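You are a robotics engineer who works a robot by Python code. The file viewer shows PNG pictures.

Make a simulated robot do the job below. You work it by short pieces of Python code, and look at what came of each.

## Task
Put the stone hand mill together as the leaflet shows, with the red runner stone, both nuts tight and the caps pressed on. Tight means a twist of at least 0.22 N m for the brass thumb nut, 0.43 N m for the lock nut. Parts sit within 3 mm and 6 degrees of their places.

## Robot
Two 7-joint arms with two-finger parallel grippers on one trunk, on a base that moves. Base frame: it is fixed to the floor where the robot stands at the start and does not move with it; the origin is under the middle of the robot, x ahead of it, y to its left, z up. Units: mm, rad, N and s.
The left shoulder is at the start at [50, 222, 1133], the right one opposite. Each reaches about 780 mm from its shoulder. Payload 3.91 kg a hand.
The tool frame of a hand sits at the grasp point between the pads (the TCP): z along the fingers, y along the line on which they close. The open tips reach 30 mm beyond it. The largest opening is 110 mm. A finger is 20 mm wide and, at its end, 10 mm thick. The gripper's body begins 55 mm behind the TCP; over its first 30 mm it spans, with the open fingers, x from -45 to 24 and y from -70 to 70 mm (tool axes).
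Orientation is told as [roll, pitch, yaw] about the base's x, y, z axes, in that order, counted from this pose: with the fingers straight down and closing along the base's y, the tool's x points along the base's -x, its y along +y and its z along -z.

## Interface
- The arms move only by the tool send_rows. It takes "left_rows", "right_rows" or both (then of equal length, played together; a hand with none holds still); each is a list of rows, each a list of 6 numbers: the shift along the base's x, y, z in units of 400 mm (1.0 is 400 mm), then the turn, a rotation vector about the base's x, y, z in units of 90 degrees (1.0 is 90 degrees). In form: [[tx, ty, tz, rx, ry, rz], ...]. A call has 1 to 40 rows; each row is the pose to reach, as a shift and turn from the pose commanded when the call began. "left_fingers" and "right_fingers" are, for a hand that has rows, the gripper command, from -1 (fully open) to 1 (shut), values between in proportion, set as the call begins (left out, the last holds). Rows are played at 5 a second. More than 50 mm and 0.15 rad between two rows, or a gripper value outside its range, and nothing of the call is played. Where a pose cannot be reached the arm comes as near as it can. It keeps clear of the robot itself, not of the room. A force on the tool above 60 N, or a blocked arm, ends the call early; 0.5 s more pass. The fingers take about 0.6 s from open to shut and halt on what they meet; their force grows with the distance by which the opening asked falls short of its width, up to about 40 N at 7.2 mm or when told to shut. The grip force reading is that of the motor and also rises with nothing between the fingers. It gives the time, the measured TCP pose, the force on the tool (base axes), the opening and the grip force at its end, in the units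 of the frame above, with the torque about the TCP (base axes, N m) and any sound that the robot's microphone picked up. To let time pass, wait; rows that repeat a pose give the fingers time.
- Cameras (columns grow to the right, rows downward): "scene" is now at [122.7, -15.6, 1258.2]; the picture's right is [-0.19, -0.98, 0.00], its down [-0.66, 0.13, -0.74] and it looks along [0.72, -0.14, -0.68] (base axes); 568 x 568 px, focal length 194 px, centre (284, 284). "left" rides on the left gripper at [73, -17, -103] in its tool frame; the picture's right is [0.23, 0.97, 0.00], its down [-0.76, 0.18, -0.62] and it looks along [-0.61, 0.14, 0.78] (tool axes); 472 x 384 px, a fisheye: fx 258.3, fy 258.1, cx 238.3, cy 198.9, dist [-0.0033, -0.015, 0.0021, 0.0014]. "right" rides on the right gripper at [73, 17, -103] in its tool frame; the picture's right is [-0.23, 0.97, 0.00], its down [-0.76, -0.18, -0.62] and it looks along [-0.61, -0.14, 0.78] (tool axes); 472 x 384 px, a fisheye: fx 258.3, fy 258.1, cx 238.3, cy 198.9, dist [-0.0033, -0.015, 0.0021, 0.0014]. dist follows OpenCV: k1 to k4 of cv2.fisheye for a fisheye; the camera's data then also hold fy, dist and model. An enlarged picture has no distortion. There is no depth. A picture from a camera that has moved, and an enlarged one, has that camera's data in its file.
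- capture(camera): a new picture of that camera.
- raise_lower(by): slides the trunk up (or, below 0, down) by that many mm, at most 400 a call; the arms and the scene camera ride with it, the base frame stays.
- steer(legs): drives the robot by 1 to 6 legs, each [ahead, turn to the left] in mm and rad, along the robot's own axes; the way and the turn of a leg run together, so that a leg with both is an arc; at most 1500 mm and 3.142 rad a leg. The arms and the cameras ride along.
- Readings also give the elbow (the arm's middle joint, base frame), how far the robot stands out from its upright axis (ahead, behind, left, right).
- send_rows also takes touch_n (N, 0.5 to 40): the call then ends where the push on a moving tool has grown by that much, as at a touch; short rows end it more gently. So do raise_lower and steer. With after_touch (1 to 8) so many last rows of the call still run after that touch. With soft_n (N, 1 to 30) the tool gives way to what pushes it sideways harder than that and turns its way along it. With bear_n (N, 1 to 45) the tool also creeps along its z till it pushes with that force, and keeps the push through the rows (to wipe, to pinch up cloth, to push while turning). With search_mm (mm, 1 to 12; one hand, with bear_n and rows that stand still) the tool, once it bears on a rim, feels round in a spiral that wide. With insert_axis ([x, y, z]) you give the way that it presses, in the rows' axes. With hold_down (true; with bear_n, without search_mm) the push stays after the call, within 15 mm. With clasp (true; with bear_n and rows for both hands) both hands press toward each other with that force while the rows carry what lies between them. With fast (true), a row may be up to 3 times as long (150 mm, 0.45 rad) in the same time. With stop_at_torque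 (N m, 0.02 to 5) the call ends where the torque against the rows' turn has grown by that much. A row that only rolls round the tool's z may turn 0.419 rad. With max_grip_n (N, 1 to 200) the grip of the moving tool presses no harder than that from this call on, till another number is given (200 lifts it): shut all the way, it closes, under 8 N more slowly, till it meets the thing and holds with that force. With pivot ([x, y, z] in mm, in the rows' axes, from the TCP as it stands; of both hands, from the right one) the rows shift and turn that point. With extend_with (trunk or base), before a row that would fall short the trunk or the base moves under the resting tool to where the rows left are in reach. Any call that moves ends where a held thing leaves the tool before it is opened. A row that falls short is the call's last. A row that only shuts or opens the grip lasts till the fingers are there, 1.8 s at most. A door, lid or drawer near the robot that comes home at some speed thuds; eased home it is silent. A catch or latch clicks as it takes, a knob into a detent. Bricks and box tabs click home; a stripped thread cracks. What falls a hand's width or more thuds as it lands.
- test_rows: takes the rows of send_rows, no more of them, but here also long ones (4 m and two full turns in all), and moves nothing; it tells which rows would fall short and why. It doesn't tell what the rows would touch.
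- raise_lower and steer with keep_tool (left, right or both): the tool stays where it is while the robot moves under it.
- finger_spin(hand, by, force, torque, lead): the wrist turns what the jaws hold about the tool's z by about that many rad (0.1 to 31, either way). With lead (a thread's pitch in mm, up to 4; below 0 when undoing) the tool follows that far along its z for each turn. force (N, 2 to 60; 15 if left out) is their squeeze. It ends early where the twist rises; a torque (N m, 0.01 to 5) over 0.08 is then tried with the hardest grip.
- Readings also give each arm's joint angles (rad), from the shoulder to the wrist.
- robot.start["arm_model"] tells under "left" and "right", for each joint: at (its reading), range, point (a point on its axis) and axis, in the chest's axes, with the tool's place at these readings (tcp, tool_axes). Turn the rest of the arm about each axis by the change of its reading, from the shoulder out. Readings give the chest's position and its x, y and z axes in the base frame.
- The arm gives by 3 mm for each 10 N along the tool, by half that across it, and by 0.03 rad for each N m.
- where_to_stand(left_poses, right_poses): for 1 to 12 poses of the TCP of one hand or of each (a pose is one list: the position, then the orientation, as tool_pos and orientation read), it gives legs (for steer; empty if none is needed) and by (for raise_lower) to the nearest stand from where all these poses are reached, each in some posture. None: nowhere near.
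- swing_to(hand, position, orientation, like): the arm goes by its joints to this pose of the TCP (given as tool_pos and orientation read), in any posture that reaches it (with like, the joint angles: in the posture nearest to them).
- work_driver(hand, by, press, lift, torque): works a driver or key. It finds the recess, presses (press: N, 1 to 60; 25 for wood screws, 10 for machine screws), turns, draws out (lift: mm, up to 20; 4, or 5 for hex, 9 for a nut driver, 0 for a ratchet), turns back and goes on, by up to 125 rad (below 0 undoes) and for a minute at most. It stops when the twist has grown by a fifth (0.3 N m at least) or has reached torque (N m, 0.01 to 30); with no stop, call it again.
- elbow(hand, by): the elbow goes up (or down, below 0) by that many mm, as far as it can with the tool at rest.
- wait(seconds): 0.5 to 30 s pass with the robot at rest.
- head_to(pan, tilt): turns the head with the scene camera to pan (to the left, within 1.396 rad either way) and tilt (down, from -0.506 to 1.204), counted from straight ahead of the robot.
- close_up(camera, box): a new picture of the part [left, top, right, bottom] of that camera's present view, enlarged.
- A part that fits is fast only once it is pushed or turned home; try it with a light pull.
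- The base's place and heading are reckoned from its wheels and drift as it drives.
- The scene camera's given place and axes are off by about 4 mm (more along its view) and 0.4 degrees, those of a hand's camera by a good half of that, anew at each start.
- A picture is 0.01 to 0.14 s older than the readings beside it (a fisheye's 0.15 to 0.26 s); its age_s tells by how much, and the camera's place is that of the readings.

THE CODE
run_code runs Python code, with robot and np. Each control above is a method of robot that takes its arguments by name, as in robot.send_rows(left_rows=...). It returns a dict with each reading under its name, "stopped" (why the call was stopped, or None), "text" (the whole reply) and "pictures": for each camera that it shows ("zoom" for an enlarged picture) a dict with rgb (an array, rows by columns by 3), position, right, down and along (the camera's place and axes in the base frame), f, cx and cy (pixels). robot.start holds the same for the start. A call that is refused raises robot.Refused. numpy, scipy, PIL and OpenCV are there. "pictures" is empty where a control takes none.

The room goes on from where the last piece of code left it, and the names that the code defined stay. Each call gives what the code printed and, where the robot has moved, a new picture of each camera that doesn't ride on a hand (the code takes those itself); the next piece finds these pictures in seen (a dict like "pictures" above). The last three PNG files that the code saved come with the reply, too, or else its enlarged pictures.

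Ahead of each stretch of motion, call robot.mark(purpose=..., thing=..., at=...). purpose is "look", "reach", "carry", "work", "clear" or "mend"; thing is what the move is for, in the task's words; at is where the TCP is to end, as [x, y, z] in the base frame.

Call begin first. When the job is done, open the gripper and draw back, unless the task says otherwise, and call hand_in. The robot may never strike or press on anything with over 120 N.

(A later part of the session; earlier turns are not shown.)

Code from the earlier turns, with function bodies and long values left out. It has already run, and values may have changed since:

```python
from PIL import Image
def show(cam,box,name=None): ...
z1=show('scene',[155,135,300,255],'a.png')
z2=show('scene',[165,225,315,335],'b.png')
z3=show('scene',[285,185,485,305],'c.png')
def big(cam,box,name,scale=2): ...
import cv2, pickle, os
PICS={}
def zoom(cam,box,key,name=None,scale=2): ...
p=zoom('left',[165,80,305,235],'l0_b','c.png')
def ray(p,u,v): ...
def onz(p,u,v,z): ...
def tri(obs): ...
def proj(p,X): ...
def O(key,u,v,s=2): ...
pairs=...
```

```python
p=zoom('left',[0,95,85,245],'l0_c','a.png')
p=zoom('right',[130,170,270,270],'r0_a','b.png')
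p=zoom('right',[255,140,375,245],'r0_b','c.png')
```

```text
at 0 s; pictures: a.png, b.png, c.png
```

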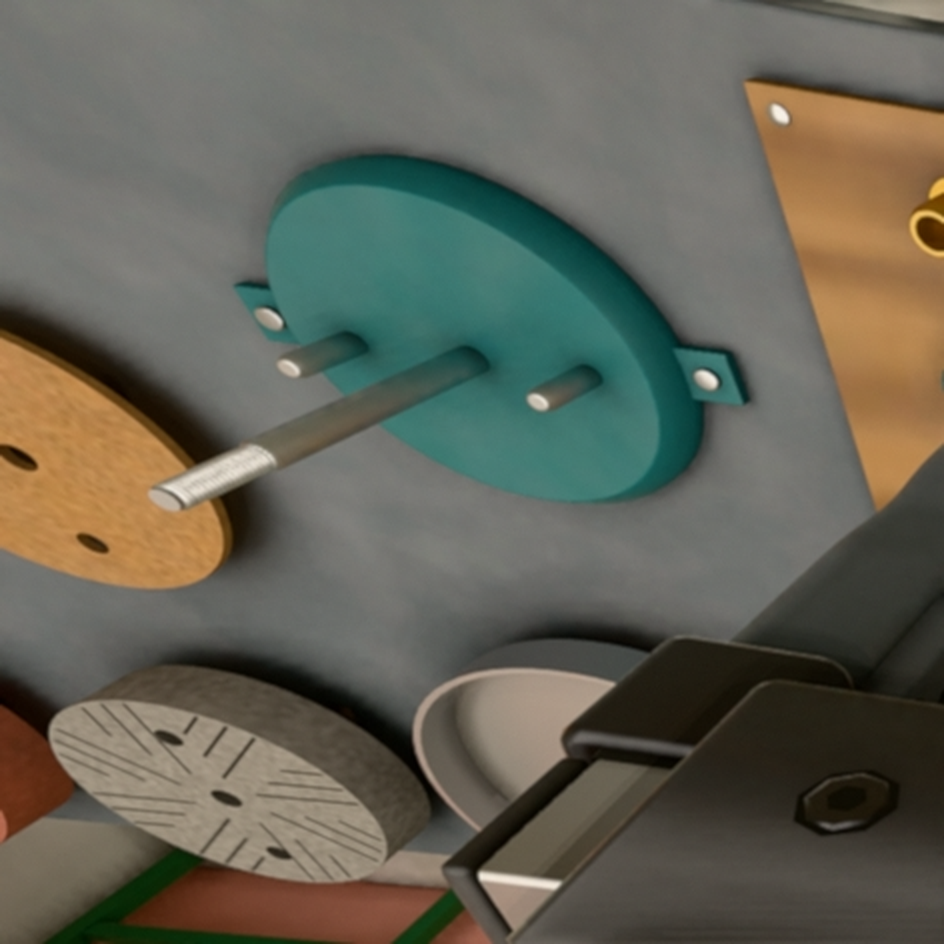

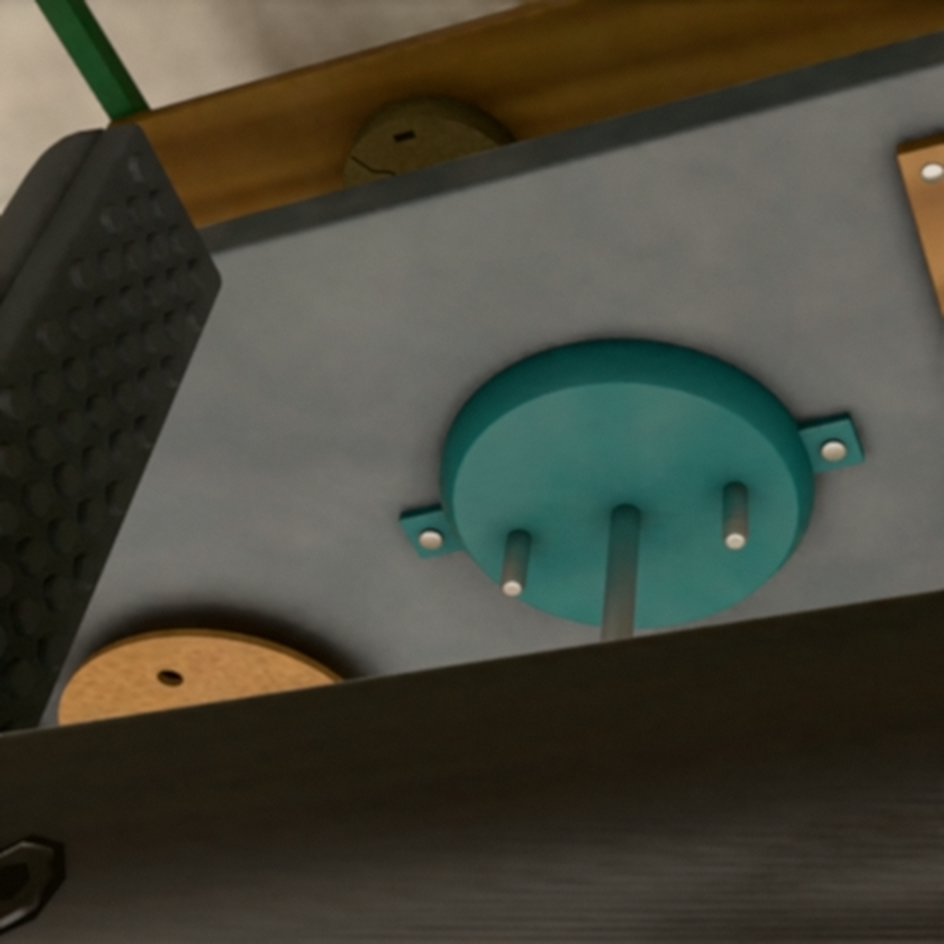

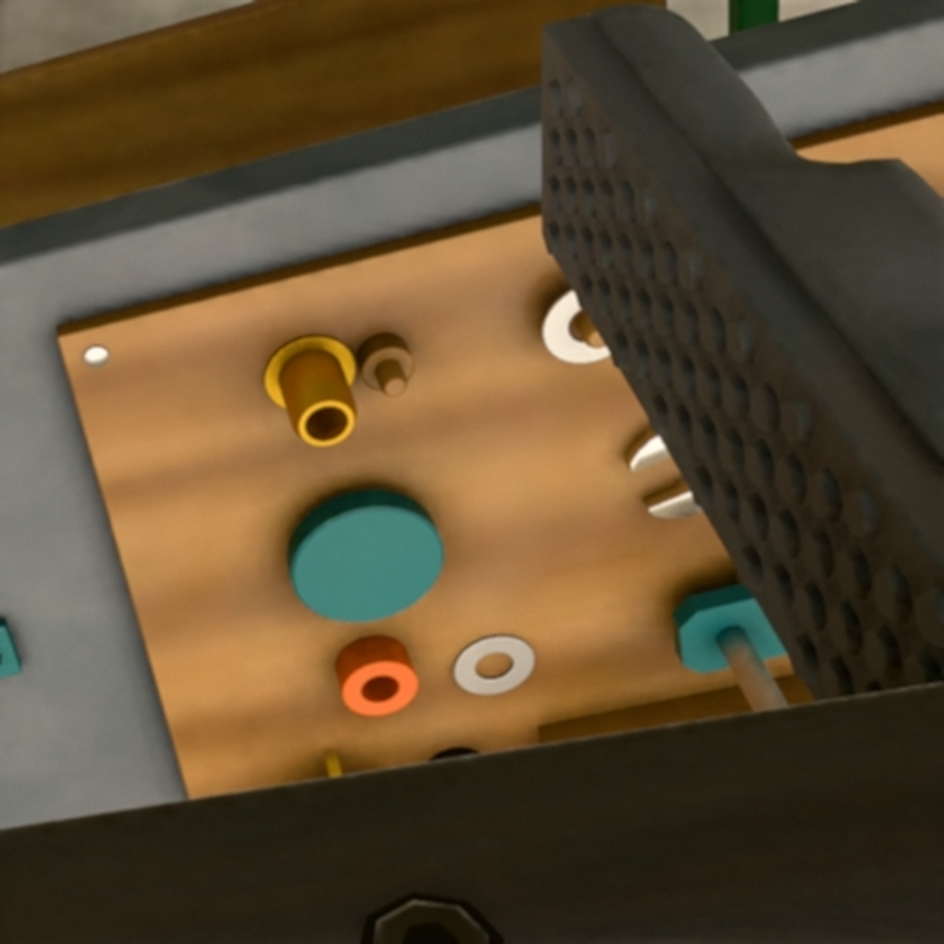

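```python
pairs={'pinL':[O('s0_c',458,722),O('l0_c',539,401),O('r0_a',735,541)],
'pinR':[O('s0_c',810,669),O('l0_c',289,367),O('r0_a',512,588)],
'lugL':[O('s0_c',282,875),O('l0_c',706,379),O('r0_a',833,451)],
'lugR':[O('s0_c',925,771),O('l0_c',268,319),O('r0_a',430,539)],
'spfoot':[O('s0_c',619,790),O('l0_c',470,360),O('r0_a',625,516)],
'corkC':[O('s0_d',554,802),O('l0_c',17,457)],
'corkFar':[O('s0_d',464,723),O('l0_c',92,543)],
'corkNear':[O('s0_d',651,889),O('r0_a',169,677)],
'bedC':[O('s0_d',254,421),O('l0_c',227,797)],
'bedNear':[O('s0_d',327,482),O('l0_c',168,737)],
'bedFar':[O('s0_d',186,365),O('l0_c',278,853)],
'bush':[O('s0_b',761,823),O('l0_a',357,372),O('r0_b',326,422)],
'rivetBR':[O('s0_b',1082,950),O('l0_a',151,212),O('r0_b',95,355)],
'orange':[O('s0_b',620,510),O('r0_b',379,687)],
'washer':[O('s0_b',442,546),O('r0_b',494,664)],
}
for k,v in pairs.items(): print(k,*tri(v))
X=onz(PICS['l0_c'],166/2,498/2,970); print(X, onz(PICS['l0_c'],166/2,498/2,975))
def circ(key,pts,z,s=2):
    P=np.array([onz(PICS[key],u/s,v/s,z)[:2] for u,v in pts])
    A=np.c_[2*P,np.ones(len(P))]; c=np.linalg.lstsq(A,(P**2).sum(1),rcond=None)[0]
    r=np.sqrt(c[2]+c[0]**2+c[1]**2); return c[:2].round(1),round(2*r,1),np.round(np.linalg.norm(P-c[:2],axis=1)-r,1)
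print('cork',circ('s0_d',[(290,770),(470,678),(829,850),(660,947),(450,912),(700,724)],852))
print('bed',circ('s0_d',[(210,333),(487,455),(320,521),(160,500),(400,370)],878))
print('red',circ('s0_d',[(543,325),(690,267),(1001,390),(850,441),(650,406),(880,296)],885))
print('pan',circ('s0_c',[(12,230),(290,95),(370,397),(150,365),(500,122),(550,381)],870))
print('base',circ('s0_c',[(336,780),(570,636),(905,840),(670,969),(450,918)],853))
for u,v in [(277,233),(327,297),(380,367)]: print(onz(PICS['s0_c'],u/2,v/2,850))
for u,v in [(683,296),(768,350),(889,337),(671,361),(876,419)]: print(onz(PICS['s0_d'],u/2,v/2,885))
```

```text
pinL [ 651.3 -247.8  869. ] [3.79, 1.49, 2.96]
pinR [ 657.5 -337.2  868.9] [4.06, 1.51, 2.81]
lugL [ 648.1 -208.2  832.7] [3.96, 1.62, 3.06]
lugR [ 660.5 -377.2  832.1] [4.42, 1.87, 2.64]
spfoot [ 655.1 -293.3  842. ] [4.4, 1.86, 2.83]
corkC [ 744.8 -499.7  846.6] [2.51, 2.51]
corkFar [ 789.3 -496.9  846.4] [2.47, 2.47]
corkNear [ 735.6 -533.6  817.2] [1.63, 1.63]
bedC [ 937.8 -496.9  869.5] [1.61, 1.61]
bedNear [ 893.2 -499.7  869.9] [2.05, 2.05]
bedFar [ 983.3 -494.8  869.1] [1.88, 1.88]
bush [550.2 -88.1 860.5] [3.63, 1.55, 2.62]
rivetBR [ 529.5 -151.3  833.3] [4.11, 1.68, 2.93]
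orange [698.6 -75.7 829.6] [0.91, 0.91]
washer [708.9 -32.1 817.2] [0.76, 0.76]
[ 645.12905182 -279.97304769  970.        ] [ 640.63098741 -272.97247115  975.        ]
cork (array([ 732.1, -489.5]), np.float64(136.7), array([-0.3,  0. , -0.6,  0.2,  0.2,  0.5]))
bed (array([ 916.1, -484. ]), np.float64(135.1), array([-0.1,  0.1, -0.3,  0.2,  0.1]))
red (array([ 921.9, -656.7]), np.float64(133.9), array([-0. , -0.3, -0.3,  0. ,  0.2,  0.5]))
pan (array([ 890. , -288.8]), np.float64(194.3), array([-0.8,  0.8, -1.9,  1.5, -0.6,  1. ]))
base (array([ 637.7, -280.2]), np.float64(130.2), array([-0.1,  0. ,  0.1, -0.2,  0.3]))
[ 934.88915139 -283.52289993  850.        ]
[ 891.74591983 -286.53682207  850.        ]
[ 847.90702438 -289.13194979  850.        ]
[ 965.4914038  -653.55982196  885.        ]
[ 921.2525761  -656.29764006  885.        ]
[ 923.37202015 -699.47828658  885.        ]
[ 919.17585545 -621.94140793  885.        ]
[ 868.87624568 -659.36104632  885.        ]
at 0 s; pictures: none, as the robot has not moved
```

```python
zoom('scene',[400,120,530,250],'s0_fr','a.png')
zoom('scene',[30,90,210,240],'s0_fl','b.png')
zoom('scene',[150,280,440,560],'s0_floor','c.png')
S=robot.start['pictures']['scene']
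for n,(u,v),z in [('tabFL',(165,321),828),('tabFR',(474,267),828),('legR',(383,364),0),('legL',(229,406),0),('legL2',(218,410),0),('wheelL',(232,478),60),('wheelR',(314,459),60),('backR',(403,222),828)]:
    print(n,onz(S,u,v,z).round(0))
print('pegwasher',circ('s0_b',[(295,962),(364,909),(434,958),(364,1011)],845),circ('s0_b',[(332,960),(397,958),(364,983),(345,977)],845))
print('flat',circ('s0_b',[(384,548),(442,511),(501,545),(442,582)],836),circ('s0_b',[(415,547),(442,529),(470,545),(442,563)],836))
print('brass',circ('s0_a',[(463,975),(530,925),(581,957),(512,1009)],836),circ('s0_a',[(491,970),(525,946),(551,962),(517,987)],836))
print('orange',circ('s0_b',[(565,512),(620,478),(676,509),(620,544)],849),circ('s0_b',[(592,511),(620,494),(648,509),(620,527)],849))
```

```text
tabFL [497. 243. 828.]
tabFR [ 545. -797.  828.]
legR [ 579. -769.    0.]
legL [518. 229.   0.]
legL2 [510. 289.   0.]
wheelL [215. 198.  60.]
wheelR [ 208. -172.   60.]
backR [ 927. -778.  828.]
pegwasher (array([541.3,  -3.2]), np.float64(28.0), array([-0.3,  0.3, -0.3,  0.3])) (array([541.3,  -3.3]), np.float64(12.7), array([ 0.2, -0.1,  0.3, -0.4]))
flat (array([684.9, -31.2]), np.float64(27.7), array([-0.,  0., -0.,  0.])) (array([684.9, -31.2]), np.float64(13.1), array([-0.1,  0.1, -0.1,  0.1]))
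brass (array([534.1, 141.5]), np.float64(21.7), array([ 0., -0.,  0., -0.])) (array([534.2, 141.7]), np.float64(10.8), array([ 0.1, -0.1,  0.1, -0.1]))
orange (array([673.5, -72.7]), np.float64(25.7), array([ 0., -0.,  0., -0.])) (array([673.6, -72.5]), np.float64(12.9), array([ 0., -0.,  0., -0.]))
at 0 s; pictures: a.png, b.png, c.png
```

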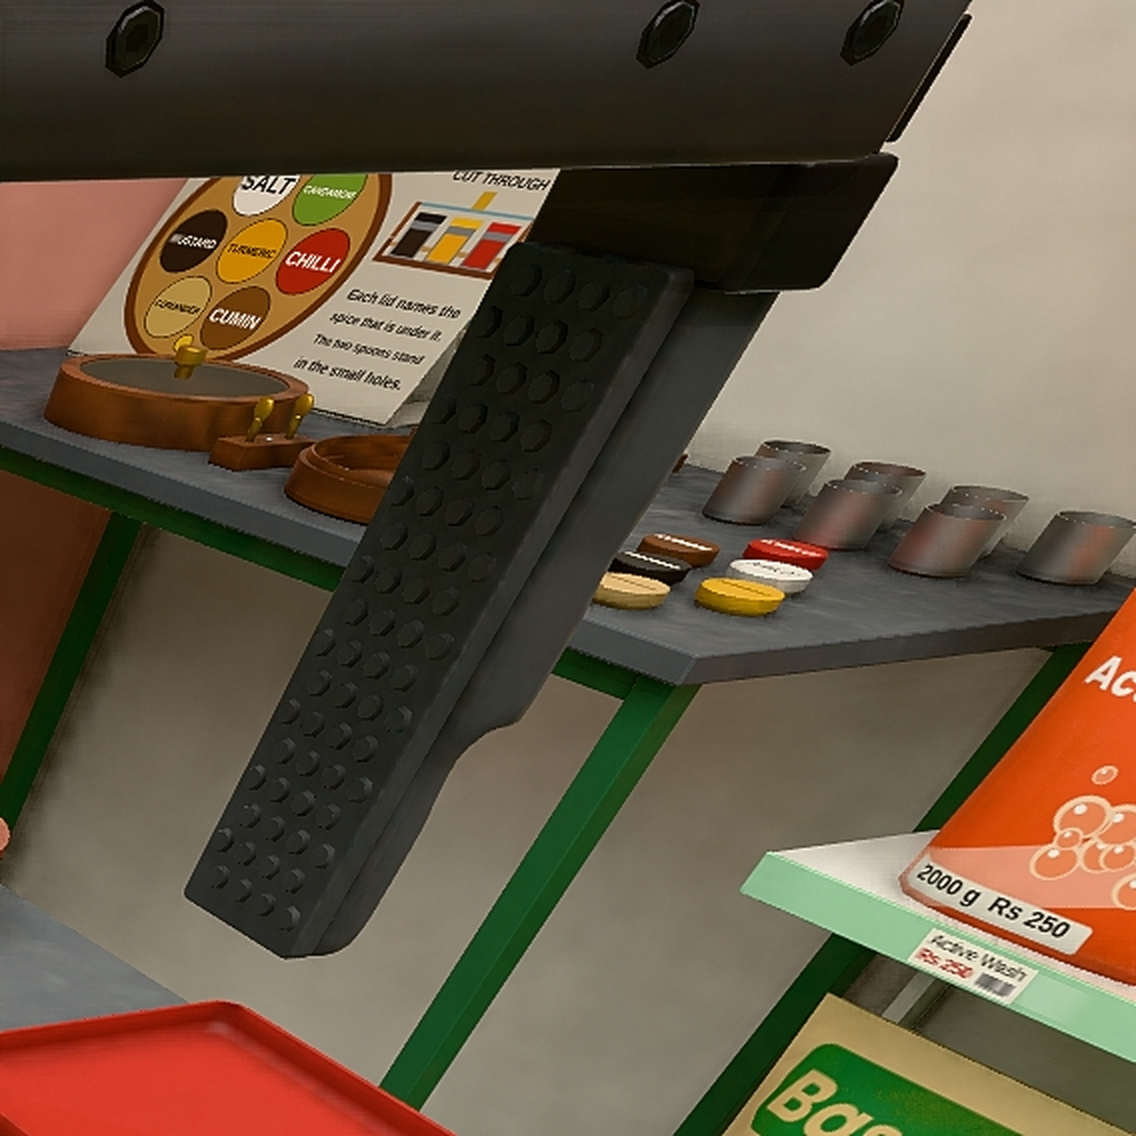

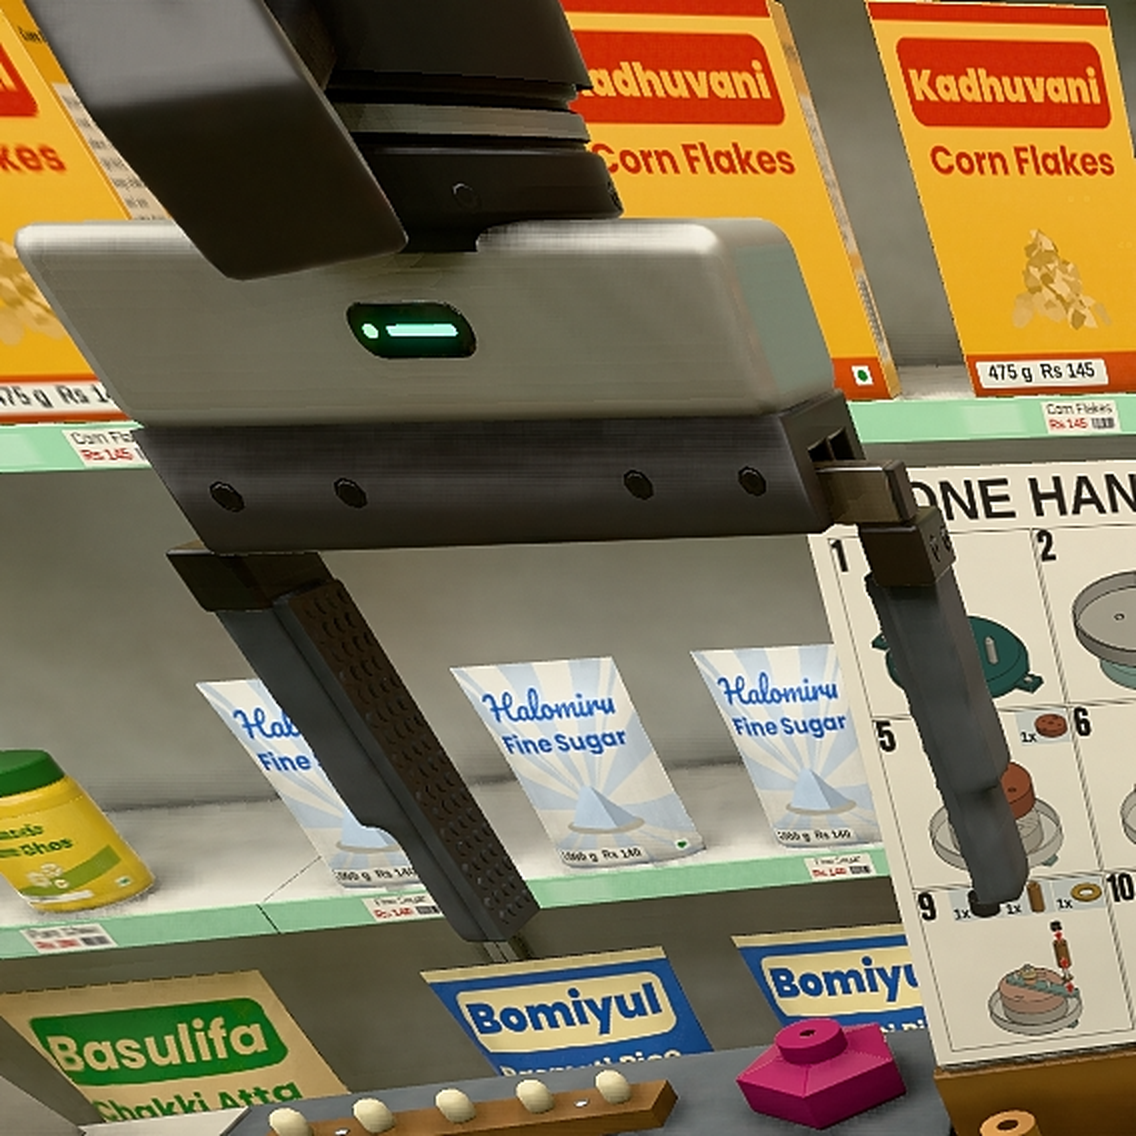

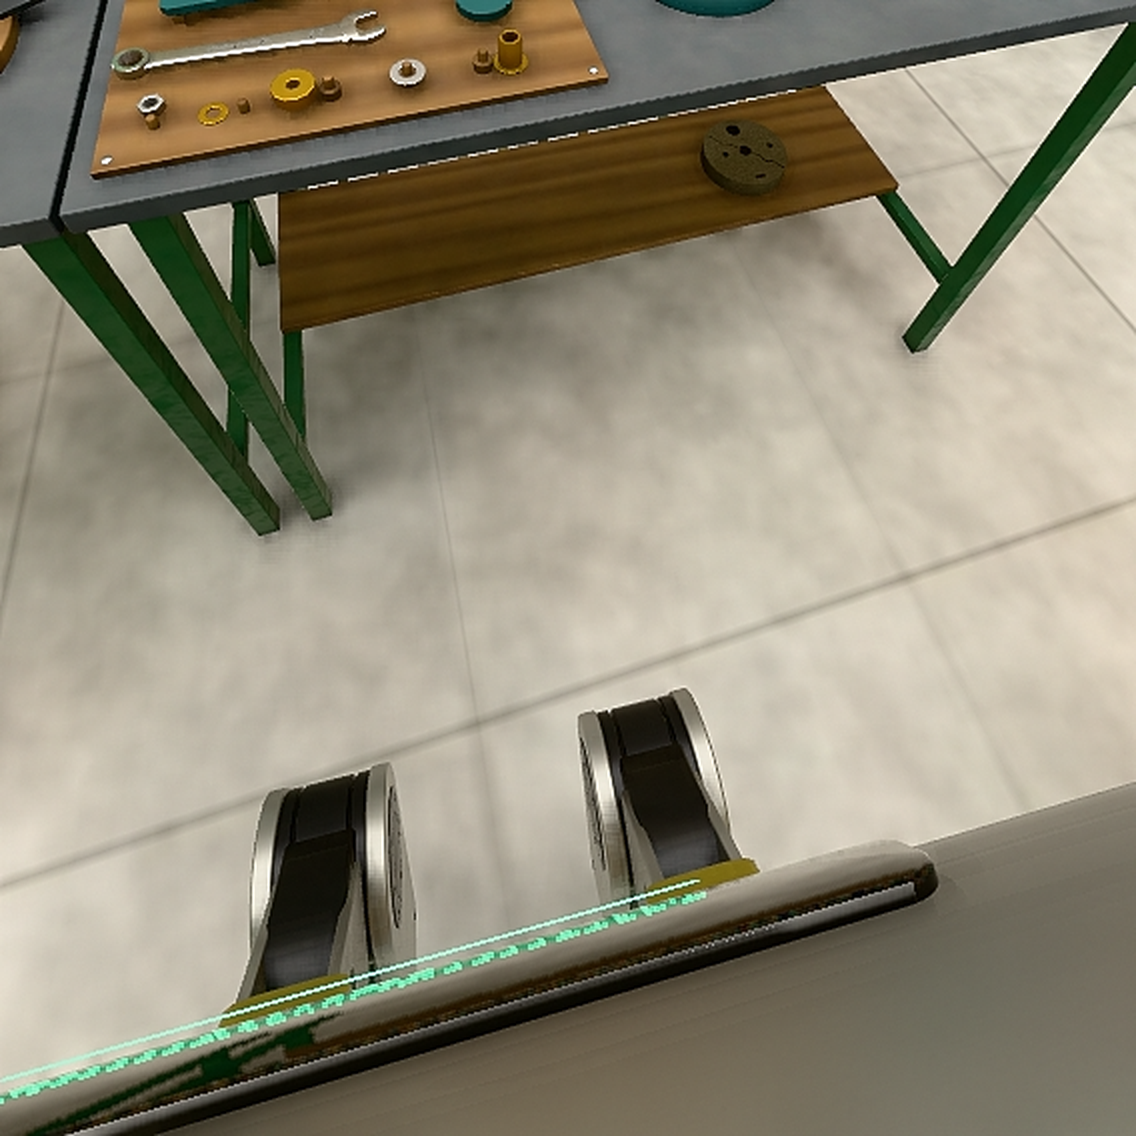

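```python
from scipy.spatial.transform import Rotation as Rot
from scipy.optimize import least_squares
R0=np.diag([-1.,1,-1])
def Rof(o): return Rot.from_euler('xyz',o).as_matrix()@R0
def oriof(R): return Rot.from_matrix(R@R0.T).as_euler('xyz')
AM=robot.start['arm_model']
def fk(h,q,full=False):
    m=AM[h];R=np.eye(3);t=np.zeros(3);pts=[]
    for i in range(7):
        a=np.array(m['axis'][i]);a/=np.linalg.norm(a);p=np.array(m['point'][i])
        pts.append(R@p+t)
        Ri=Rot.from_rotvec(a*(q[i]-m['at'][i])).as_matrix()
        t=R@(p-Ri@p)+t;R=R@Ri
    P=R@np.array(m['tcp'])+t;Rt=R@np.array(m['tool_axes']).T
    return (P,Rt,pts) if full else (P,Rt)
pr=robot.capture(camera='right')['pictures']['right']
print(tri([(PICS['s0_floor'],635/2,703/2),(pr,485/2,25/2)]))
Z=np.pi
for name,c in [('pan',[890,-287]),('bed',[930,-490]),('red',[930,-660]),('mill',[650,-290])]:
    r=robot.where_to_stand(left_poses=[[c[0],c[1]+80,885,0,0,-Z/2]],right_poses=[[c[0],c[1]-80,885,0,0,Z/2]])
    print(name,r['text'])
r=robot.where_to_stand(left_poses=[[c[0],c[1]+80,885,0,0,-Z/2] for c in [[890,-287],[930,-490],[930,-660],[650,-290]]],right_poses=[[c[0],c[1]-80,885,0,0,Z/2] for c in [[890,-287],[930,-490],[930,-660],[650,-290]]])
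print(r['text'])
```

```text
(array([ 188.4, -123.1,  441.2]), [5.2, 5.2])
pan legs: [[0.0, -0.675], [480.2, 0.0], [0.0, 0.675]]
by: 0.0
bed legs: [[0.0, -0.876], [585.8, 0.0], [0.0, 0.876]]
by: 0.0
red legs: [[0.0, -0.937], [1395.1, 0.0], [0.0, 1.984]]
by: 0.0
mill legs: [[0.0, -0.588], [270.4, 0.0], [0.0, 0.588]]
by: 0.0
legs: None
by: None
at 0 s; pictures: scene
```

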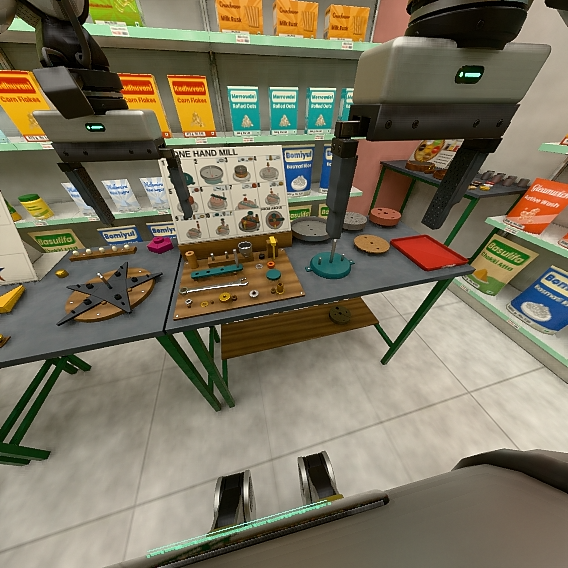

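```python
PICS['z1']=z1;PICS['z2']=z2;PICS['z3']=z3
a=onz(PICS['s0_b'],937/2,250/2,830);print('stand front right foot',a)
b=onz(PICS['s0_a'],222/2,325/2,830);print('stand front left foot',b)
def above(key,u,v,xy,s=2):
    o,d=ray(PICS[key],u/s,v/s); t=((np.array(xy[:2])-o[:2])@d[:2])/(d[:2]@d[:2]); X=o+t*d; return X.round(1)
print('stand top right',above('s0_b',943,22,a),'left',above('s0_a',122,85,b))
# leaflet: right edge from (532,423) to (496,89); left edge (93,475) to (14,146) in z1
def plane_n(p,u1,v1,u2,v2): 
    n=np.cross(ray(p,u1,v1)[1],ray(p,u2,v2)[1]);return n/np.linalg.norm(n)
up=np.cross(plane_n(z1,532,423,496,89),plane_n(z1,93,475,14,146));up/=np.linalg.norm(up);up*=np.sign(up[2]);print('up',up)
B=onz(z1,532,423,884);print('bottom right',B)
o,d=ray(z1,496,89);s=np.linalg.lstsq(np.c_[up,-d],o-B,rcond=None)[0];print('top right',B+s[0]*up)
# reach
m=AM['left'];best=0
for q4 in np.linspace(0.035,2.513,12):
    q=np.array(m['at']);q[3]=q4;P,R,pts=fk('left',q,True);print(round(q4,2),round(np.linalg.norm(pts[5]-pts[1])),end='; ')
zoom('scene',[270,100,420,250],'s0_back','a.png')
```

```text
stand front right foot [ 801.00352926 -176.5691055   830.        ]
stand front left foot [772.76249562 240.20651621 830.        ]
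stand top right [ 801.1 -176.3  897.7] left [772.9 239.8 898. ]
up [0.49808986 0.02725166 0.86669708]
bottom right [ 836.04608442 -178.39960041  884.        ]
top right [ 989.57060919 -169.99991651 1151.13905931]
0.04 586; 0.26 586; 0.49 578; 0.71 563; 0.94 541; 1.16 512; 1.39 476; 1.61 434; 1.84 387; 2.06 335; 2.29 279; 2.51 219;
at 0 s; pictures: a.png
```

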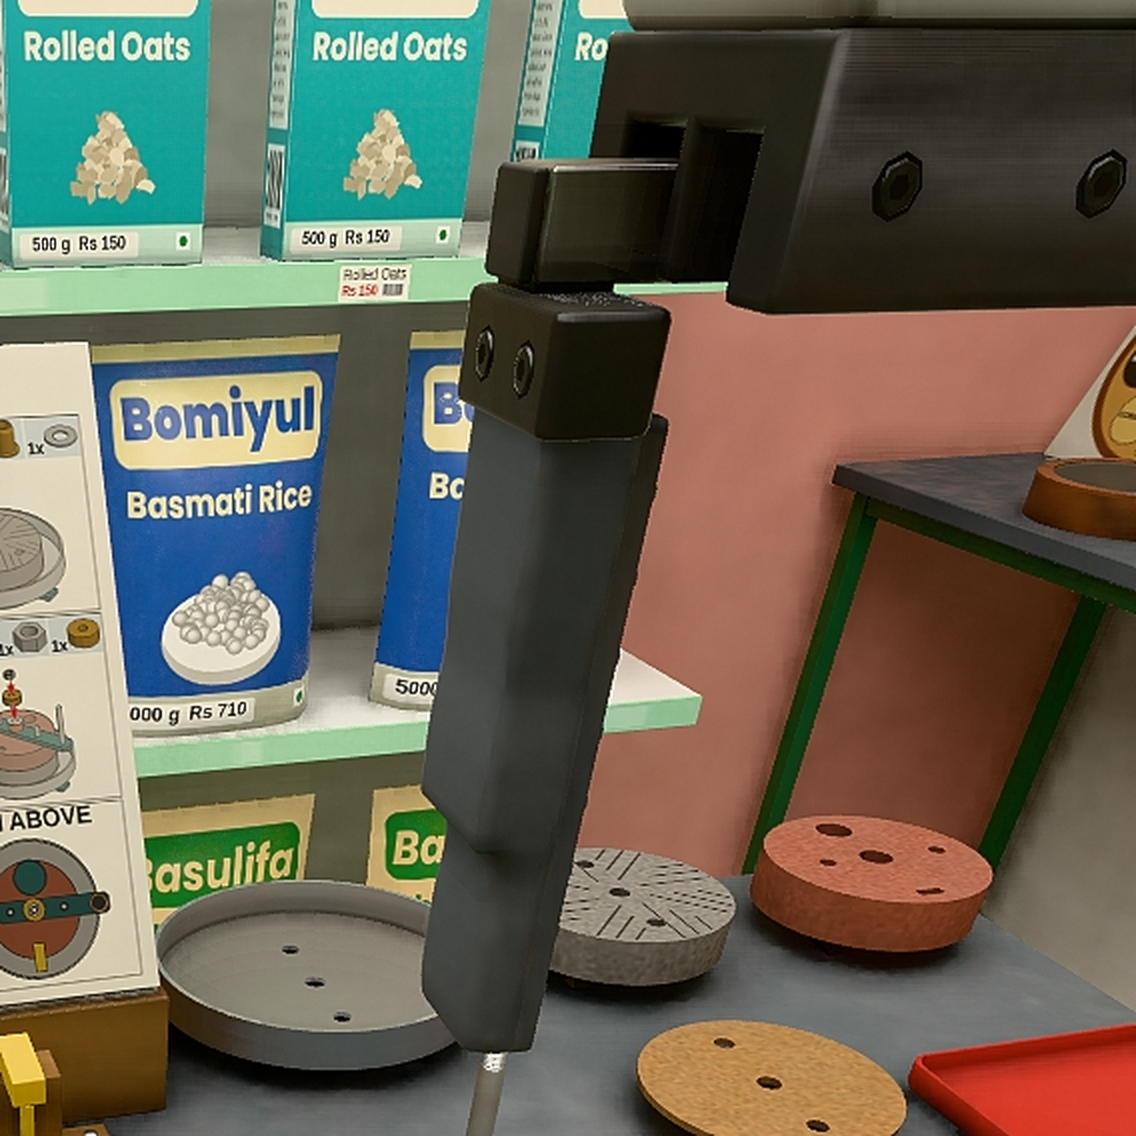

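```python
from PIL import ImageDraw
def draw(p,pts=(),lines=(),name='a.png',scale=2,col=(255,0,0)):
    im=Image.fromarray(p['rgb']);im=im.resize((int(im.width*scale),int(im.height*scale)),Image.LANCZOS);d=ImageDraw.Draw(im)
    for X in pts:
        u,v=proj(p,X)*scale;d.line([u-5,v,u+5,v],fill=col);d.line([u,v-5,u,v+5],fill=col)
    for L in lines:
        d.line([tuple(proj(p,X)*scale) for X in L],fill=(0,255,0))
    if name: im.save(name)
    return im
def padlines(P,R,g):
    return [[np.array(P)+R@np.array([x,s*g/2,z]) for x,z in [(-10,-45),(-10,30),(10,30),(10,-45)]] for s in (1,-1)]
st=robot.start
PL,RL=np.array(st['left_tool_pos']),Rof(st['left_orientation'])
PR,RR=np.array(st['right_tool_pos']),Rof(st['right_orientation'])
ims=[]
for cam,box,P,R in [('left',[90,105,170,185],PL,RL),('left',[300,145,380,225],PL,RL),('right',[100,150,180,230],PR,RR),('right',[310,115,390,195],PR,RR)]:
    p=zoom(cam,box,'tip_%s_%d'%(cam,box[0]));p2=dict(p);p2['rgb']=(255*(p['rgb']/255.)**0.6).astype(np.uint8)
    ims.append(draw(p2,lines=padlines(P,R,110),name=None,scale=1.2))
def sheet(ims,name,cols=2):
    w=max(i.width for i in ims);h=max(i.height for i in ims);rows=(len(ims)+cols-1)//cols
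    S=Image.new('RGB',(w*cols,h*rows))
    for k,i in enumerate(ims):S.paste(i,(w*(k%cols),h*(k//cols)))
    S.save(name)
sheet(ims,'a.png')
ims=[]
for cam,box,P,R in [('scene',[90,190,130,230],PL,RL),('scene',[165,185,205,225],PL,RL),('scene',[315,205,355,245],PR,RR),('scene',[410,195,450,235],PR,RR)]:
    p=zoom(cam,box,'tip_%s_%d'%(cam,box[0]));p2=dict(p);p2['rgb']=(255*(p['rgb']/255.)**0.6).astype(np.uint8)
    ims.append(draw(p2,lines=padlines(P,R,110),name=None,scale=1))
sheet(ims,'b.png')
print(onz(PICS['l0_a'],0,40/2,822),onz(PICS['l0_a'],944/2,205/2,822),onz(PICS['r0_a'],205/2,253/2,822),onz(PICS['r0_a'],944/2,62/2,822))
```

```text
[ 497.24388263 -189.00501084  822.        ] [478.74591226  59.36907544 822.        ] [ 513.62133714 -413.47001342  822.        ] [ 496.81312316 -143.28222239  822.        ]
at 0 s; pictures: a.png, b.png
```

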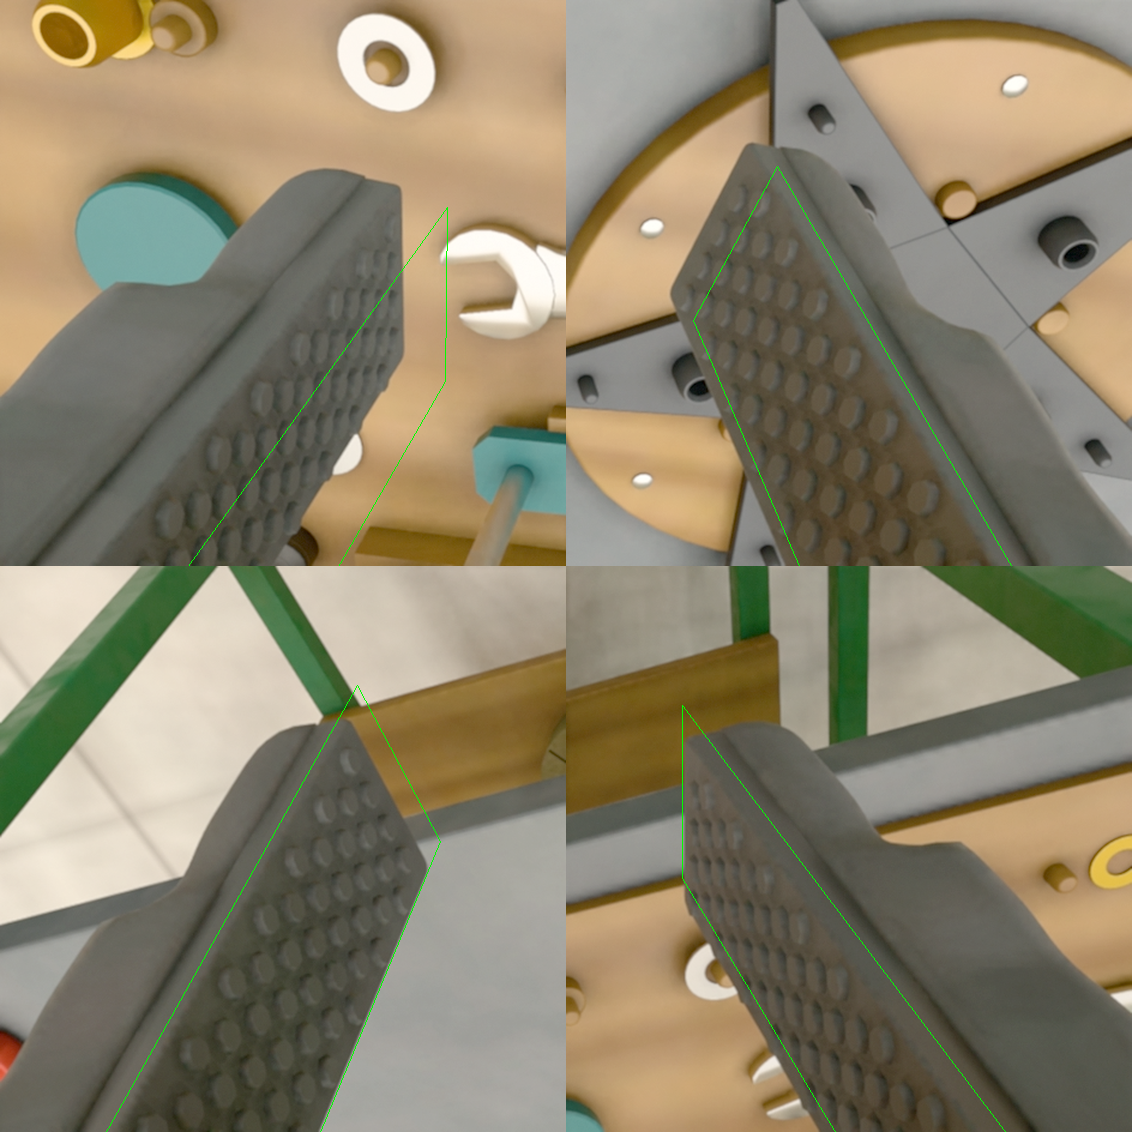

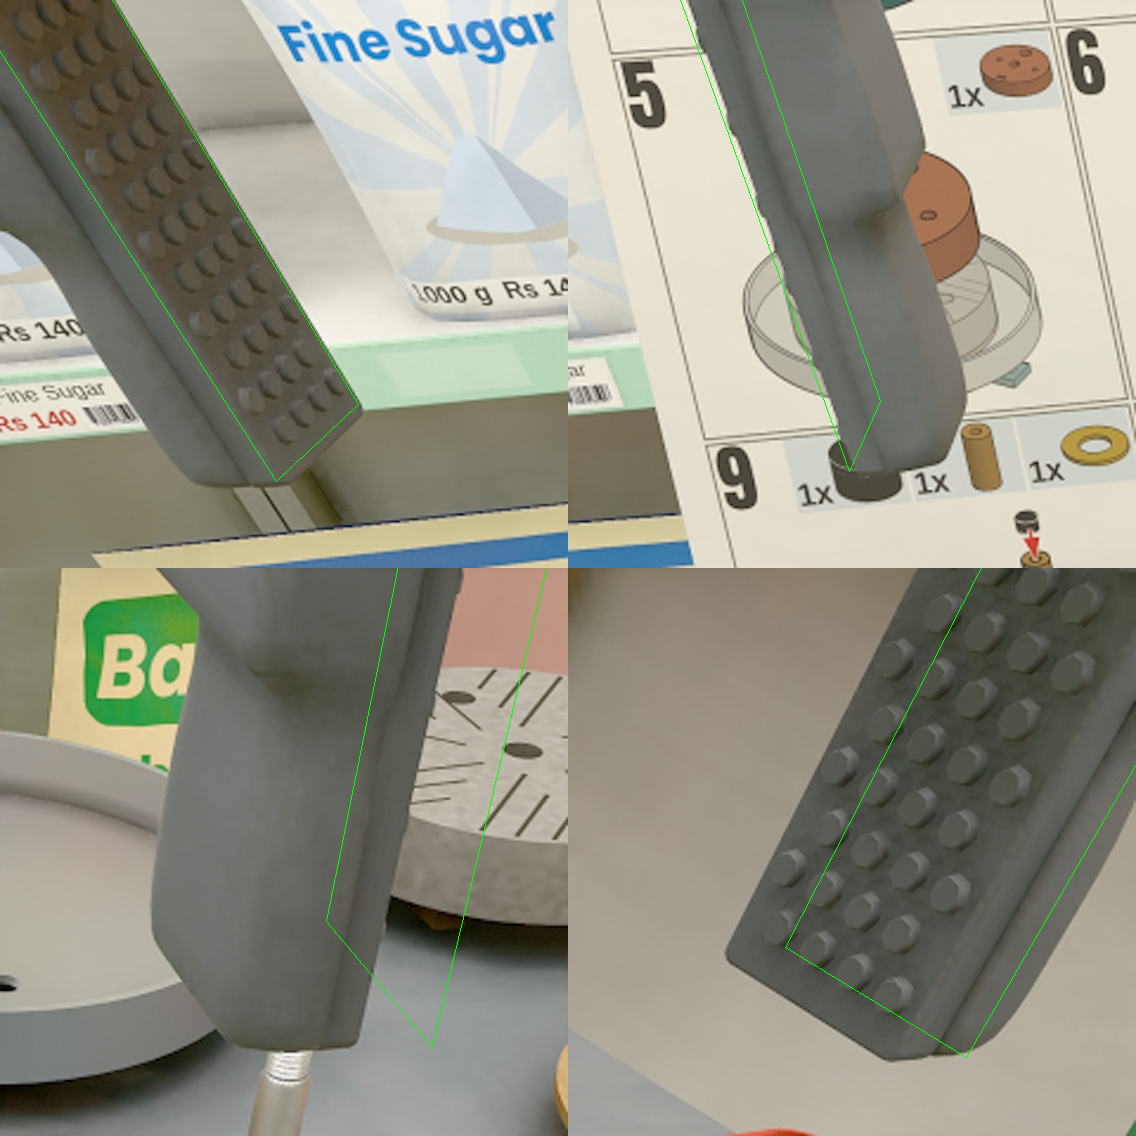

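```python
D=np.pi/180
def Rz(a): return Rot.from_rotvec([0,0,a]).as_matrix()
def Rv(v): return Rot.from_rotvec(v).as_matrix()
def down(yaw): return Rz(yaw)@R0
def row(P0,Ra,P,R): return list((np.array(P)-P0)/400)+list(Rot.from_matrix(R@Ra.T).as_rotvec()/(np.pi/2))
def vgrip(C,zc,r,phi,alpha,g,beta=0):
    u=np.array([np.cos(phi),np.sin(phi),0]);Zv=np.array([0,0,1.])
    z=-u*np.sin(alpha)-Zv*np.cos(alpha);x=-u*np.cos(alpha)+Zv*np.sin(alpha);y=np.cross(z,x)
    R=Rv(u*beta)@np.c_[x,y,z];h=g/2*np.cos(beta)
    return np.array([C[0],C[1],zc])+u*np.sqrt(r*r-h*h)-R@np.array([10,0,30.]),R
def pinch(C,ztip,r,phi,beta=0):
    u=np.array([np.cos(phi),np.sin(phi),0]);R=Rv(u*beta)@down(phi-np.pi/2)
    return np.array([C[0],C[1],ztip])+u*r-R@np.array([0,0,30.]),R
def rel(st,pose):
    Q=Rz(-st[2]);return Q@(pose[0]-np.array([st[0],st[1],0])),Q@pose[1]
def test(Ls,Rs,base=None):
    b=base or {'left':(PL,RL),'right':(PR,RR)};kw={}
    if Ls:kw['left_rows']=[row(*b['left'],*p) for p in Ls]
    if Rs:kw['right_rows']=[row(*b['right'],*p) for p in Rs]
    return robot.test_rows(**kw)['text']
pan=[903,-297];mill=[655,-293];cork=[748,-501];bed=[938,-497];red=[943,-672]
S1=(345,-345,15*D);P1=(245,-368,10*D)
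def lerp(a,b,t): return tuple(np.array(a)*(1-t)+np.array(b)*t)
for beta in [0,12*D]:
    Ls=[];Rs=[]
    for st_,C,z,rot in [(S1,pan,930,0),(S1,pan,845,0),(S1,pan,990,0),(P1,(803,-310),990,0),(P1,(730,-300),990,-45),(P1,mill,990,-90),(P1,mill,850,-90)]:
        Ls.append(rel(st_,pinch(C,z,97,(165+rot)*D)));Rs.append(rel(st_,pinch(C,z,97,(-35+rot)*D,beta)))
    print(Rs[1][0].round(),(Rs[1][0]-190*Rs[1][1][:,2]).round());print(test(Ls,Rs))
```

```text
[ 614. -172.  875.] [ 614. -172. 1065.]
right hand would fall short: row 4, 5, 6, 7 (row 4: the arm is stretched; short by 17.0 mm and 0.017 rad; another posture of the arm reaches the last pose; with extend_with the robot looks for a place from which the rows are in reach)
[ 609. -176.  874.] [ 579. -202. 1060.]
right hand would fall short: row 5, 6, 7 (row 5: joint 7 at its end (1 is at the shoulder); short by 63.0 mm and 2.461 rad; another posture of the arm reaches the last pose; with extend_with the robot looks for a place from which the rows are in reach)
at 0 s; pictures: scene
```

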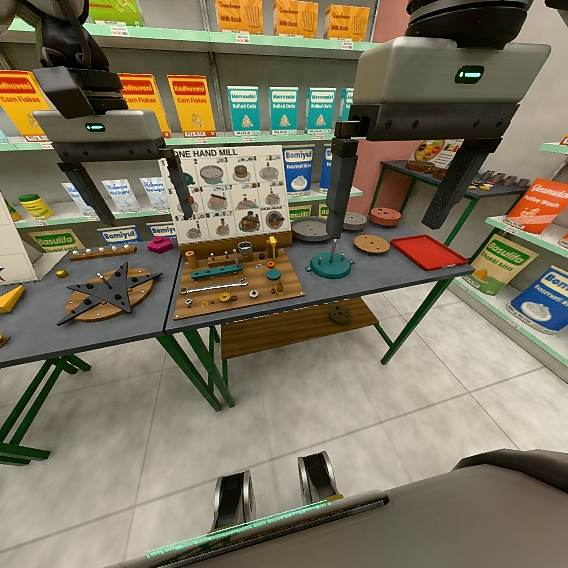

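```python
def rows_of(P0,Ra,poses):
    out=[];prev=np.zeros(3)
    for P,R in poses:
        v=Rot.from_matrix(R@Ra.T).as_rotvec();n=np.linalg.norm(v)
        if n>1e-6:
            c=[v*(n+k*2*np.pi)/n for k in(-1,0,1)];v=min(c,key=lambda w:np.linalg.norm(w-prev))
        prev=v;out.append([float(a) for a in list((np.array(P)-P0)/400)+list(v/(np.pi/2))])
    return out
def test(Ls,Rs,base=None):
    b=base or {'left':(PL,RL),'right':(PR,RR)};kw={}
    if Ls:kw['left_rows']=rows_of(*b['left'],Ls)
    if Rs:kw['right_rows']=rows_of(*b['right'],Rs)
    return robot.test_rows(**kw)['text']
def seq(f,steps,pl,pr,**k):
    Ls=[];Rs=[]
    for st_,C,z,rot in steps:
        Ls.append(rel(st_,f(C,z,(pl+rot)*D,'left')));Rs.append(rel(st_,f(C,z,(pr+rot)*D,'right')))
    return Ls,Rs
for beta in [0,10*D]:
    f=lambda C,z,ph,h:pinch(C,z,97,ph,beta if h=='right' else 0)
    Ls,Rs=seq(f,[(S1,pan,930,0),(S1,pan,845,0),(S1,pan,990,0),(P1,(783,-310),990,0),(P1,(740,-300),990,-20),(P1,(720,-300),990,-45),(P1,(690,-300),990,-70),(P1,mill,990,-90),(P1,mill,850,-90)],165,-35)
    print('pan',test(Ls,Rs))
for al in [10,15,20]:
  f=lambda C,z,ph,h:vgrip(C,z,68,ph,al*D,30)
  for pl in [140,150]:
    Ls,Rs=seq(f,[(P1,cork,930,0),(P1,cork,840,0),(P1,cork,990,0),(P1,(720,-430),990,-30),(P1,(690,-360),990,-60),(P1,mill,990,-90),(P1,mill,850,-90)],pl,pl-180)
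    print('cork',al,pl,test(Ls,Rs))
```

```text
pan every row is in reach
pan every row is in reach
cork 10 140 every row is in reach
cork 10 150 every row is in reach
cork 15 140 every row is in reach
cork 15 150 every row is in reach
cork 20 140 every row is in reach
cork 20 150 every row is in reach
at 0 s; pictures: scene
```

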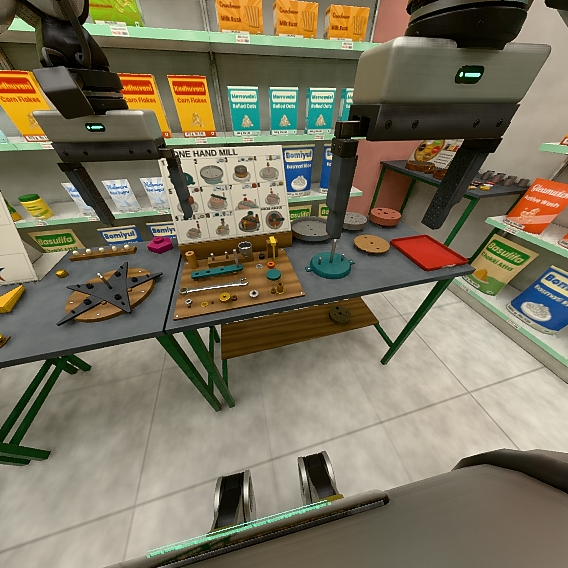

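```python
for al in [0,5,8]:
    f=lambda C,z,ph,h:vgrip(C,z,68,ph,al*D,30)
    Ls,Rs=seq(f,[(P1,cork,930,0),(P1,cork,840,0)],140,-40)
    print('cork',al,test(Ls,Rs))
S2=(365,-470,-5*D);P2=(265,-490,28*D)
for pl in [60,75]:
    f=lambda C,z,ph,h:vgrip(C,z,68,ph,15*D,34)
    Ls,Rs=seq(f,[(S2,bed,930,0),(S2,bed,850,0),(S2,bed,990,0),(S2,(850,-480),990,20),(S2,(800,-470),990,40),(P2,mill,990,90),(P2,mill,870,90)],pl,pl-180)
    print('bed',pl,Ls[1][0].round(),test(Ls,Rs))
S3=(370,-490,-10*D)
for pl,be in [(90,0),(85,0),(90,8)]:
    f=lambda C,z,ph,h:vgrip(C,z,68,ph,15*D,34,(be if h=='left' else -be)*D)
    Ls,Rs=seq(f,[(S3,red,930,0),(S3,red,850,0),(S3,red,990,0),(S3,(850,-600),990,0),(P2,mill,990,0),(P2,mill,890,0)],pl,pl-180)
    print('red',pl,(Rs[1][0]-190*Rs[1][1][:,2]).round(),test(Ls,Rs))
```

```text
cork 0 every row is in reach
cork 5 every row is in reach
cork 8 every row is in reach
bed 60 [608.  99. 876.] every row is in reach
bed 75 [588. 105. 876.] every row is in reach
red 90 [ 619. -210. 1060.] every row is in reach
red 85 [ 607. -212. 1060.] every row is in reach
red 90 [ 648. -205. 1058.] right hand would fall short: row 1, 2, 3 (row 1: the arm is stretched; short by 14.0 mm and 0.052 rad; another posture of the arm reaches the last pose; with extend_with the robot looks for a place from which the rows are in reach)
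at 0 s; pictures: scene
```

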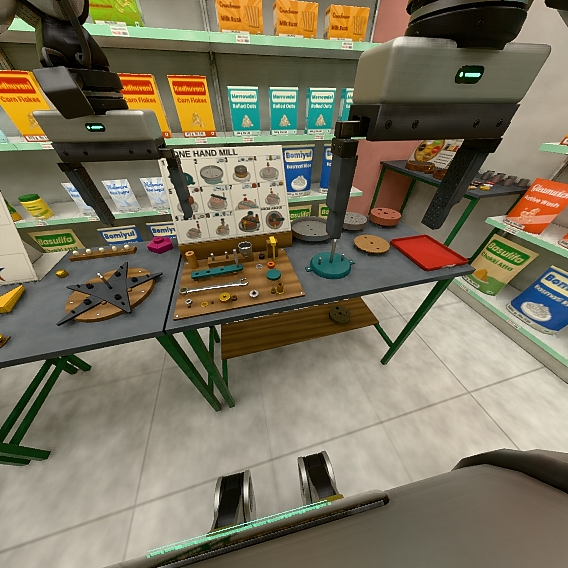

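```python
LOG=[];last=dict(robot.start)
def rec(r,show=True):
    global last
    last=r;LOG.append({k:v for k,v in r.items() if k!='pictures'})
    if show:
        print('t',r.get('t'),'stopped:',r['stopped'],'| base',r.get('robot x, y, heading'),'chest',r.get('chest position'))
        for h in('left','right'):
            print(' ',h,r[h+'_tool_pos'],r[h+'_orientation'],'F',r[h+'_ft_force'],'T',r[h+'_ft_torque'],'open',r[h+'_opening'],r[h+'_gripper_force'])
    return r
def simlegs(legs,st=(0,0,0)):
    x,y,t=st
    for s,a in legs:
        c=s if abs(a)<1e-6 else 2*s/a*np.sin(a/2);x+=c*np.cos(t+a/2);y+=c*np.sin(t+a/2);t+=a
    return x,y,t
def solve_legs(f,x0,st,goal):
    s=least_squares(lambda x:(np.array(simlegs(f(x),st))-goal)*[1,1,300],x0);return [[float(a),float(b)] for a,b in f(s.x)]
legs=solve_legs(lambda x:[[64,x[0]],[x[1],0],[186,x[2]]],[-1.06,276,1.32],(0,0,0),S1);print(legs)
robot.mark(purpose='reach',thing='flour pan',at=[809,-272,875])
r=rec(robot.steer(legs=legs));print(r['text'])
```

```text
[[64.0, -1.0718067647283296], [280.0308773615893, 0.0], [186.0, 1.333606152527479]]
t 8.0 stopped: None | base [350.9, -341.0, 0.256] chest [351.4, -340.6, 1133.4]
  left [760.8, -89.0, 1153.8] [0.0, -0.003, 0.256] F [-0.3, -0.5, -0.2] T [0.0, -0.02, -0.02] open 110.0 0.1
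  right [682.6, -427.3, 1187.6] [0.001, 0.0, 0.254] F [-1.7, 0.2, -0.2] T [0.04, -0.04, 0.01] open 110.0 0.1
t: 8.0
left_tool_pos: [760.8, -89.0, 1153.8]
left_orientation: [0.0, -0.003, 0.256]
left_ft_force: [-0.3, -0.5, -0.2]
left_ft_torque: [0.0, -0.02, -0.02]
left_opening: 110.0
left_gripper_force: 0.1
left_joint angles: [2.178, 0.518, -1.77, 1.435, -1.066, 1.751, -2.231]
left_elbow: [524.9, 70.1, 1285.2]
right_tool_pos: [682.6, -427.3, 1187.6]
right_orientation: [0.001, 0.0, 0.254]
right_ft_force: [-1.7, 0.2, -0.2]
right_ft_torque: [0.04, -0.04, 0.01]
right_opening: 110.0
right_gripper_force: 0.1
right_joint angles: [2.047, 0.773, -1.21, 1.99, -0.918, 2.011, -1.709]
right_elbow: [699.7, -682.7, 1243.9]
trunk travel left (down, up): [-375.0, 107.0]
robot x, y, heading: [350.9, -341.0, 0.256]
stands out: [507.0, 293.0, 421.0, 484.0]
chest position: [351.4, -340.6, 1133.4]
chest axes: [[0.9678, 0.2516, 0.0004], [-0.2516, 0.9678, 0.0002], [-0.0003, -0.0002, 1.0]]
head pan, tilt: [-0.187, 0.742]
at 8 s; pictures: scene
```

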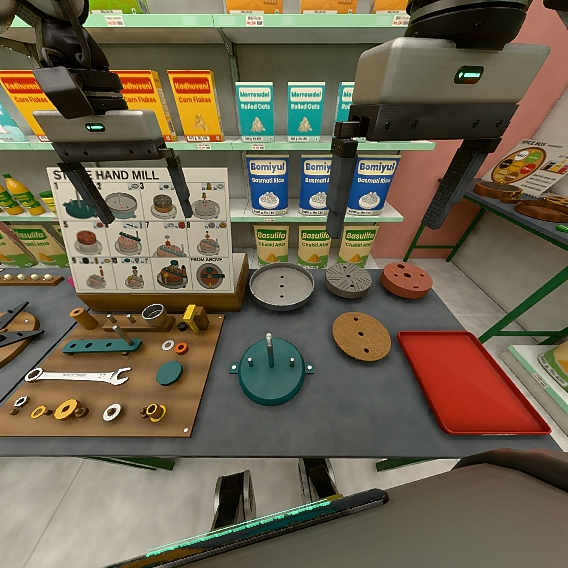

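```python
SNAP={}
def snap(name):
    global CUR
    CUR=name;SNAP[name]={k:v for k,v in last.items() if k not in('pictures','text')}
for k in PICS: PICS[k]['snap']='0'; PICS[k]['cam']={'s':'scene','l':'left','r':'right','z':'scene'}.get(k[0]) or k.split('_')[1]
SNAP['0']={k:v for k,v in robot.start.items() if k not in('pictures','text','arm_model')}
snap('1')
def zoom(cam,box,key,name=None,scale=2,gam=1):
    p=robot.close_up(camera=cam,box=[int(round(b)) for b in box])['pictures']['zoom']
    p['snap']=CUR;p['cam']=cam;PICS[key]=p
    if name:
        a=p['rgb'] if gam==1 else (255*(p['rgb']/255.)**gam).astype(np.uint8)
        im=Image.fromarray(a); im=im.resize((int(im.width*scale),int(im.height*scale)),Image.LANCZOS); im.save(name)
    return p
zoom('scene',[55,185,150,280],'s1_leaf','a.png')
zoom('scene',[222,320,317,415],'s1_mill','b.png')
zoom('scene',[245,240,340,335],'s1_pan','c.png')
for c,h in [('left','left'),('right','right')]:
    p=robot.capture(camera=c)['pictures'][c];R=Rof(last[h+'_orientation'])
    print(c,R.T@(p['position']-last[h+'_tool_pos']))
p=PICS['s1_pan'];A=np.array(last['chest axes']);print(A@(p['position']-last['chest position']), S['position']-np.array(robot.start['chest position']))
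```

```text
left [  72.41551194  -17.97188646 -101.81770439]
right [  73.57270298   17.96310877 -102.88208834]
[123.10724 -16.26158 124.86   ] [121.8 -14.7 126.6]
at 8 s; pictures: a.png, b.png, c.png
```

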